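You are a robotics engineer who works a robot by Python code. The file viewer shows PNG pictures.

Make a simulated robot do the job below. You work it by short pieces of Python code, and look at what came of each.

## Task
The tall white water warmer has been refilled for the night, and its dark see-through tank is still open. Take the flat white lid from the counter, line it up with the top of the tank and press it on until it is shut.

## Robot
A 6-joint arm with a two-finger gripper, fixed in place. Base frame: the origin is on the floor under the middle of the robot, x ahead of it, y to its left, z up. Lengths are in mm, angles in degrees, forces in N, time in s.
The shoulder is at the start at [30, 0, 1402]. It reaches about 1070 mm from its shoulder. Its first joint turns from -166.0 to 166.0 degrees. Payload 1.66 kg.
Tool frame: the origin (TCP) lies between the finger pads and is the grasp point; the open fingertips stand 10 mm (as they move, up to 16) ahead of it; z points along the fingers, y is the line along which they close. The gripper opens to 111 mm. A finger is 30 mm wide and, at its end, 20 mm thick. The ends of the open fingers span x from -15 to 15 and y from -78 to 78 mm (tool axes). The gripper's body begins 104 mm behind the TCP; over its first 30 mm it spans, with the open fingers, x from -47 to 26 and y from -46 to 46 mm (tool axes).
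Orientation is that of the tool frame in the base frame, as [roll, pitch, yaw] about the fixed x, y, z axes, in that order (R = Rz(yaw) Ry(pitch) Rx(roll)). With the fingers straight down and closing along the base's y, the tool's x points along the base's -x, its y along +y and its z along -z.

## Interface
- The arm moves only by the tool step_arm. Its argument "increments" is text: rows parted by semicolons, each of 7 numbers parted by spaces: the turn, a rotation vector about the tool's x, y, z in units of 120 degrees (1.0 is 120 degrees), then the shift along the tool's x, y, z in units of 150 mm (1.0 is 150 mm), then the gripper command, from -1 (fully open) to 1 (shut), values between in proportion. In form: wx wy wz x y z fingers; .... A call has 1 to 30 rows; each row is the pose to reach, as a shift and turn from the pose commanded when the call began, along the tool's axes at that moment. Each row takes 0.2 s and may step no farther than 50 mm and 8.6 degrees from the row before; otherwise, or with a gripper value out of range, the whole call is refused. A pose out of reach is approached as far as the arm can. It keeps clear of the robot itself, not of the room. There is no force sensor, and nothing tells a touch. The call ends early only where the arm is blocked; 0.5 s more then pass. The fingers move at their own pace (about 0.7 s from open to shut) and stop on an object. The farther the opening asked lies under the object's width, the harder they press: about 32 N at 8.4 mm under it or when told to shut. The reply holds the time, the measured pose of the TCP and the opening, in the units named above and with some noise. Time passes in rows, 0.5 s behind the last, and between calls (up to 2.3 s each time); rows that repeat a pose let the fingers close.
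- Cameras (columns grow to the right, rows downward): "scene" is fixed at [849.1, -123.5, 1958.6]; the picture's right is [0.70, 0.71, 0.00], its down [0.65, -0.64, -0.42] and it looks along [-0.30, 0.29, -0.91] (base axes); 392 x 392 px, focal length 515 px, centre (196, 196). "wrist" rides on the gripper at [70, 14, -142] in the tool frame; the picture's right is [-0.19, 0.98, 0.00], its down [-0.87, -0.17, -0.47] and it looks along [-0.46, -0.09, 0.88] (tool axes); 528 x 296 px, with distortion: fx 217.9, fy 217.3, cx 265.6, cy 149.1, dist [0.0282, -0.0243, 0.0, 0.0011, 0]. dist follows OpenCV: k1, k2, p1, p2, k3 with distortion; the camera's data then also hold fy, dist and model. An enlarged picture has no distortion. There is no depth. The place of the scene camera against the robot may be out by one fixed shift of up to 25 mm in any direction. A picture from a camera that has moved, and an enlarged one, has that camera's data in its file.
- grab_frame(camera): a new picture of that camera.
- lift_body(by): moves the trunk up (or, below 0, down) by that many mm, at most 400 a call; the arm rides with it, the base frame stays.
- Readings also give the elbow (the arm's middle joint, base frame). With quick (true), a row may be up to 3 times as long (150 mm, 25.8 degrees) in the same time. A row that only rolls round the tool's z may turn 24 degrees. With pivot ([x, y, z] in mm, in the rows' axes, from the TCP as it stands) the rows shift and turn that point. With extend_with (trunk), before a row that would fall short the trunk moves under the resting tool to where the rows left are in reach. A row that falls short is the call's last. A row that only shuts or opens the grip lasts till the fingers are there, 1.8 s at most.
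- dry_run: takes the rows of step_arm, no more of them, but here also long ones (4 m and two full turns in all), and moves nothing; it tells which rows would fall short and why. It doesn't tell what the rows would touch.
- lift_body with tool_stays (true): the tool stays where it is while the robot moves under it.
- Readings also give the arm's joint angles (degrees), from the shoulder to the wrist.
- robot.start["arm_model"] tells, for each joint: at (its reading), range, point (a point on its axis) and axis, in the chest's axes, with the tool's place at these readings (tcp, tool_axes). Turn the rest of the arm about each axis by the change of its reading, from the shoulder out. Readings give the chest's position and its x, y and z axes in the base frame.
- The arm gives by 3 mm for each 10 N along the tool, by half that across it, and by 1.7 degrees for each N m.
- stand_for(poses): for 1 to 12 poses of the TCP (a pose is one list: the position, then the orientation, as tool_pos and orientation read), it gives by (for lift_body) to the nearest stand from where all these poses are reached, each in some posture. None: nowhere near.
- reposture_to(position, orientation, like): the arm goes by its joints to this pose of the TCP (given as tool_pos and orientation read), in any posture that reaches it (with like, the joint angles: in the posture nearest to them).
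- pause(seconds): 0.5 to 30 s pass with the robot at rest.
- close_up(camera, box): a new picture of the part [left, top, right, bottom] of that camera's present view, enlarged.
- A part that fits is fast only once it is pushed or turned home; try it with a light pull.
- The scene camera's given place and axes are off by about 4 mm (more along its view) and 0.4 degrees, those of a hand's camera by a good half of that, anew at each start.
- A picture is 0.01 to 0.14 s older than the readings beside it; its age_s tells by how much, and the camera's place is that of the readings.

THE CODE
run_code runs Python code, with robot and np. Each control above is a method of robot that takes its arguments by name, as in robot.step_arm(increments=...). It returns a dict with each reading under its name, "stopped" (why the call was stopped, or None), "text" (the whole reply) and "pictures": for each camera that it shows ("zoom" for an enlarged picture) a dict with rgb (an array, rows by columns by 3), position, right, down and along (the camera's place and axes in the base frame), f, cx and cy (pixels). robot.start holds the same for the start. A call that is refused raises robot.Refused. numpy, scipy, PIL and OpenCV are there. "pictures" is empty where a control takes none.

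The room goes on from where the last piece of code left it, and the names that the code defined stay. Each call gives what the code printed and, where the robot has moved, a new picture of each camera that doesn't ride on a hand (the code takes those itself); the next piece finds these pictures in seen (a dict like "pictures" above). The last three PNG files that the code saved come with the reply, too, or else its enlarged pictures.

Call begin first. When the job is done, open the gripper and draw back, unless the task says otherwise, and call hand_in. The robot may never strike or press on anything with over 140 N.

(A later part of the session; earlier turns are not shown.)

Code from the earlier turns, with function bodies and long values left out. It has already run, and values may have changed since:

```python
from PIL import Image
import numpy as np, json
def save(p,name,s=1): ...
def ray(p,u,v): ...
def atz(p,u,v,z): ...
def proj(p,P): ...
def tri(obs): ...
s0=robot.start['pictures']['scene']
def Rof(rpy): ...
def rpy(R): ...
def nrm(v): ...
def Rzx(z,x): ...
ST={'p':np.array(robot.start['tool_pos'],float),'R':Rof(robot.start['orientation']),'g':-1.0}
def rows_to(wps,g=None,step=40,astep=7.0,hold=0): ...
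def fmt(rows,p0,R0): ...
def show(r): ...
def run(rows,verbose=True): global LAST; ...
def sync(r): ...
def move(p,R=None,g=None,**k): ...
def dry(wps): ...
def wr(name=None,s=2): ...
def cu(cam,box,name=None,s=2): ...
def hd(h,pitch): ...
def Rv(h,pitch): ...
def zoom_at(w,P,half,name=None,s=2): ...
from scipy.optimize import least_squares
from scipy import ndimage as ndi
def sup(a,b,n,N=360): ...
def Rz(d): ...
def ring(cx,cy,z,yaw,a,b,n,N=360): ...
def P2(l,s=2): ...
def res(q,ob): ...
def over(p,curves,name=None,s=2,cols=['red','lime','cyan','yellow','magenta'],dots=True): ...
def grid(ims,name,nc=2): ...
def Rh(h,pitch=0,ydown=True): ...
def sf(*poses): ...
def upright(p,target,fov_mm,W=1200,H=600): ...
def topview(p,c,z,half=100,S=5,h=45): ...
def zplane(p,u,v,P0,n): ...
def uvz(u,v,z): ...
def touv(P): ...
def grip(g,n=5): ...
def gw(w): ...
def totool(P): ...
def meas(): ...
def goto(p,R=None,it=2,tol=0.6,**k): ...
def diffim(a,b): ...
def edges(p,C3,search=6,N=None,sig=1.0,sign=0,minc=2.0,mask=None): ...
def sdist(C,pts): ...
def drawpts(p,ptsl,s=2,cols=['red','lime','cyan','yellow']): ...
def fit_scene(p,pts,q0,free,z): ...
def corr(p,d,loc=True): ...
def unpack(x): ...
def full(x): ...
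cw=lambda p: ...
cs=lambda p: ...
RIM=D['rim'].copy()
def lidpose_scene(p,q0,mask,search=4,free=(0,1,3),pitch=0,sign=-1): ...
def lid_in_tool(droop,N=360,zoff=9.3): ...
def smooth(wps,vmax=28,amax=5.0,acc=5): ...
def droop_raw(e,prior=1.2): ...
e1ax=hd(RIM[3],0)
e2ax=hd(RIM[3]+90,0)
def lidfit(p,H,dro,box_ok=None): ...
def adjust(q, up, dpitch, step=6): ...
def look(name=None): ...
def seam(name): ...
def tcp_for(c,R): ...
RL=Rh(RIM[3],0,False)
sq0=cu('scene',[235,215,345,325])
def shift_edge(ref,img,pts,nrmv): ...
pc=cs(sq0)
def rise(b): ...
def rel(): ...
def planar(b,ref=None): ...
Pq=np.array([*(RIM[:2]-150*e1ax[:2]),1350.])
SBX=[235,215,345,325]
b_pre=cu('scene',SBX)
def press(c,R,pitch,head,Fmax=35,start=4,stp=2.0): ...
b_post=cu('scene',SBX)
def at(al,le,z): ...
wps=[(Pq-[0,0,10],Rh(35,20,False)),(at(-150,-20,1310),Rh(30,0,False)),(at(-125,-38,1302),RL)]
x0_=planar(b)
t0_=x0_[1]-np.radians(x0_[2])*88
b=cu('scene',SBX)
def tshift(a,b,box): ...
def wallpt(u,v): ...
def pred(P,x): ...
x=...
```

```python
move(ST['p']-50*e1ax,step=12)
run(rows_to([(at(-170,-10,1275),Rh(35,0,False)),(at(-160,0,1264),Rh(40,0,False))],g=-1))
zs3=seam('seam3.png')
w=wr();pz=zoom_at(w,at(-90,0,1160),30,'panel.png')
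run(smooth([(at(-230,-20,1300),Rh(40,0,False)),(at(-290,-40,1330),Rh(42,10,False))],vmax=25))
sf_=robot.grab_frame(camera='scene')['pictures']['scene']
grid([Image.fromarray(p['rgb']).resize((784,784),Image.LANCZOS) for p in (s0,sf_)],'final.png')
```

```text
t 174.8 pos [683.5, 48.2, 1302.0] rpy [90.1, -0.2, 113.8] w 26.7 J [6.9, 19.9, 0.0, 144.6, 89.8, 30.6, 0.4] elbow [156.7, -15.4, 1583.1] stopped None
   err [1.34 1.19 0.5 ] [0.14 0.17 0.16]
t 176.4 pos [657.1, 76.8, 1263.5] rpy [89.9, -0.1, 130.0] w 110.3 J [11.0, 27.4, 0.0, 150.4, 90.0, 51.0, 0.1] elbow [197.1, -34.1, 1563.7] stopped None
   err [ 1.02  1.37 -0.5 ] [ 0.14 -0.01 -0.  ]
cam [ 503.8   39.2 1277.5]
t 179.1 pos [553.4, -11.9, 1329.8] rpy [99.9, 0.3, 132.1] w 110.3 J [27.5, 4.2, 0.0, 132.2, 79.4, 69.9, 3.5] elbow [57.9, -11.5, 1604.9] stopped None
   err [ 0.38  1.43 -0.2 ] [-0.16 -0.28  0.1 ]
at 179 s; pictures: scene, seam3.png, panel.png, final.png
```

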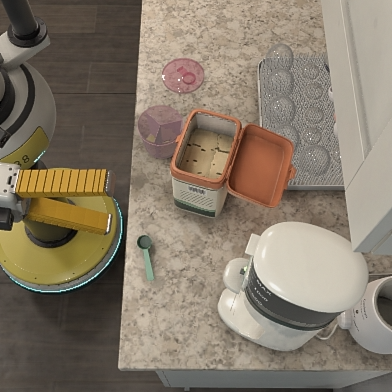

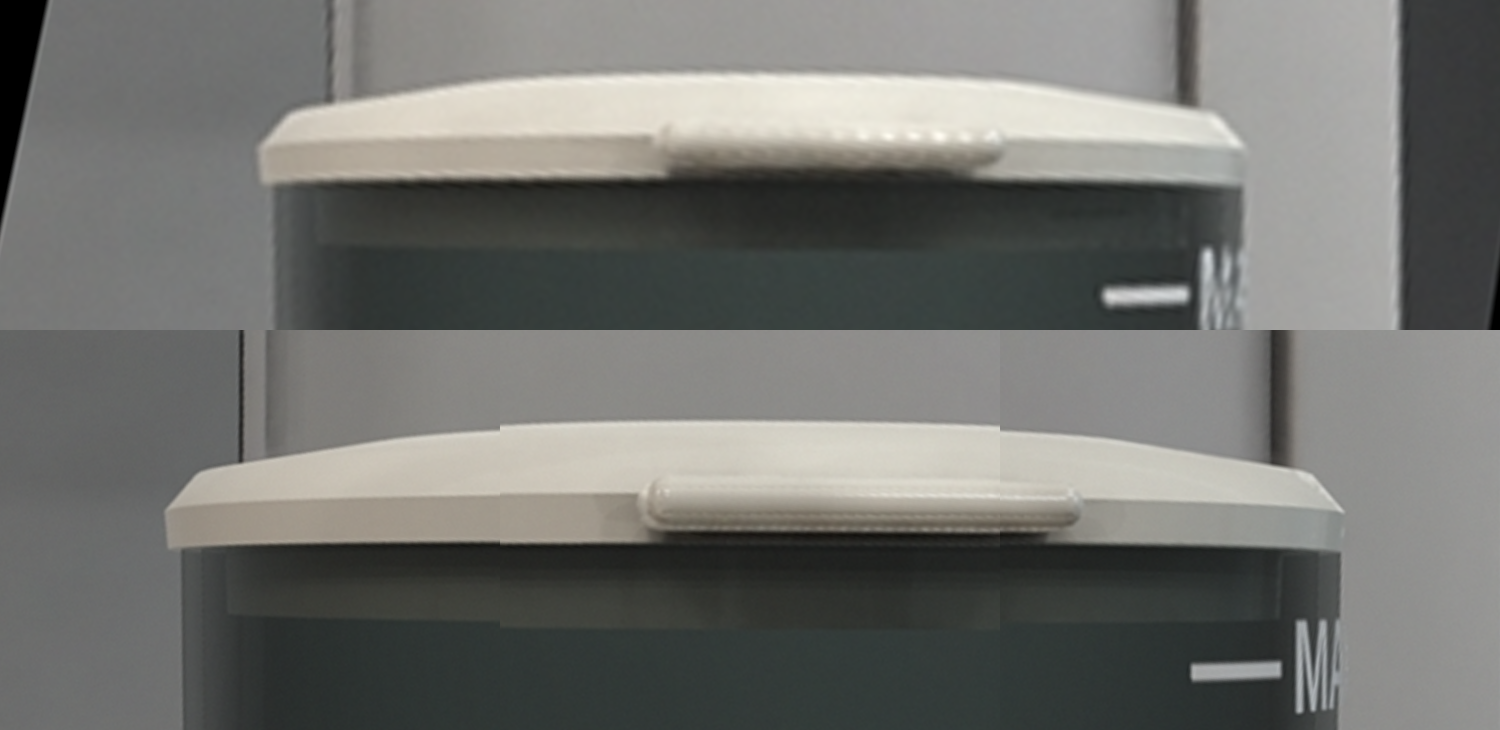

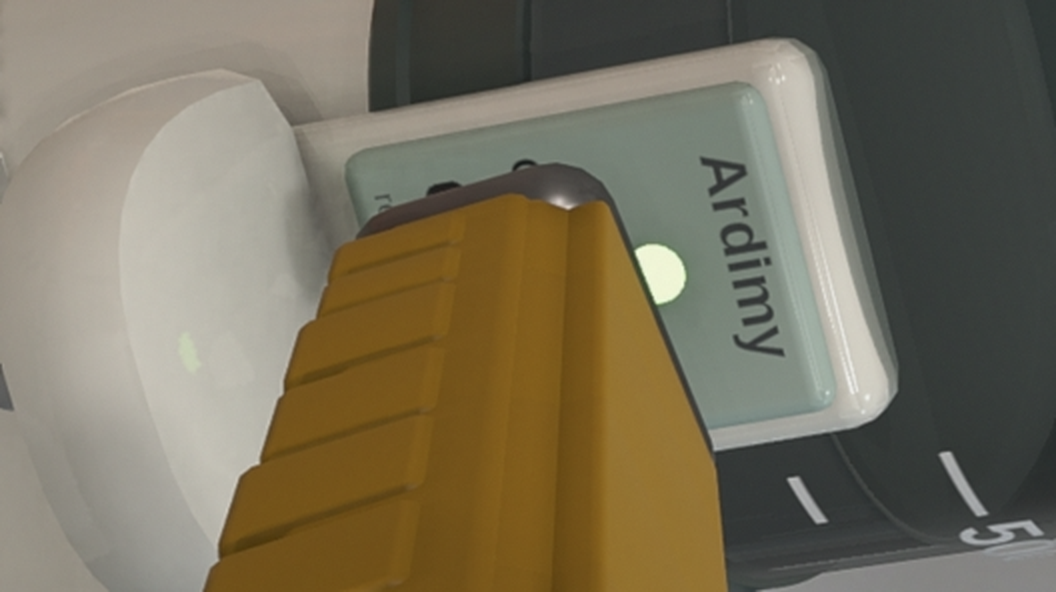

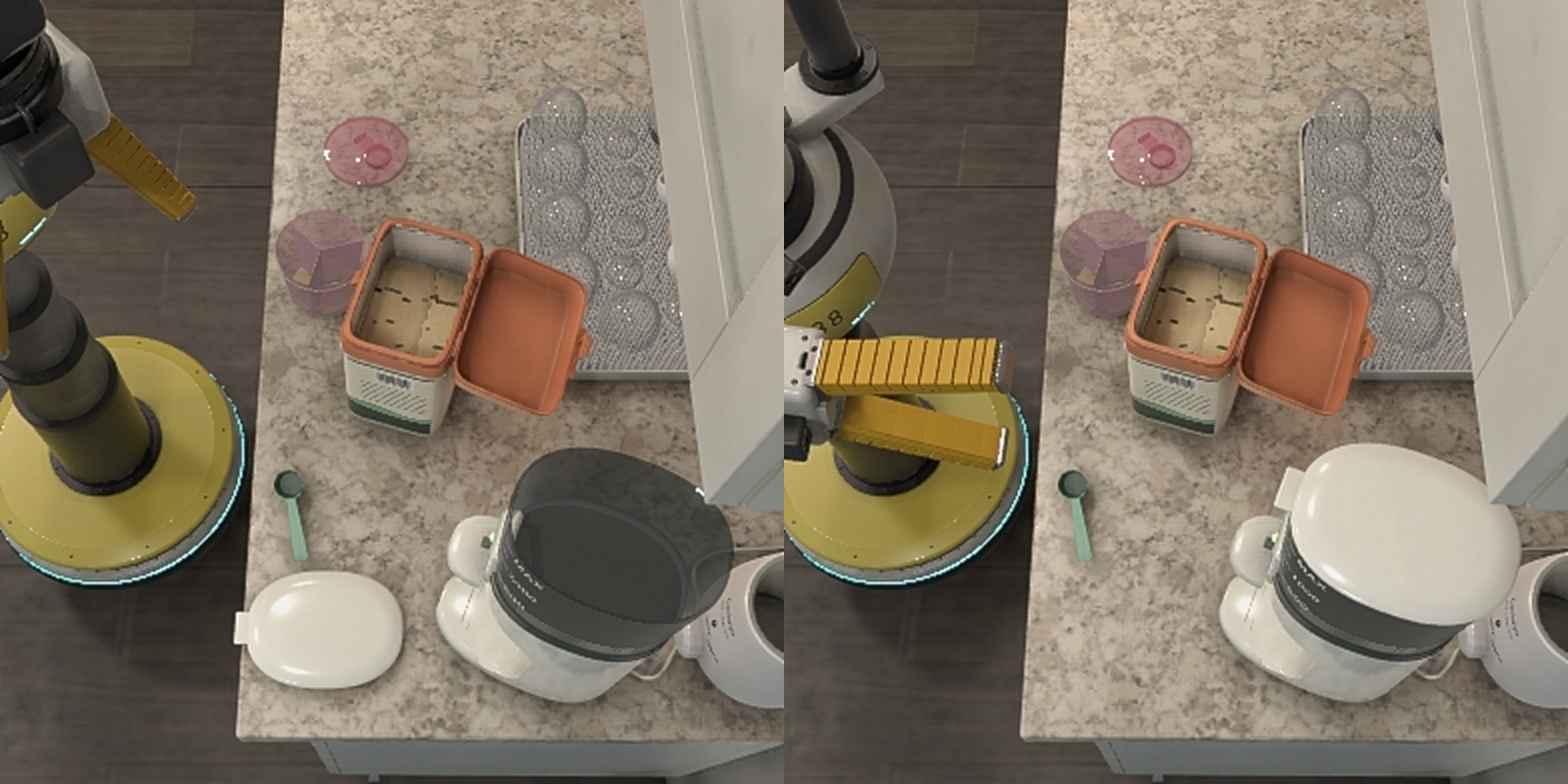

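Request:
hand_in()

```text
Handed in.
```

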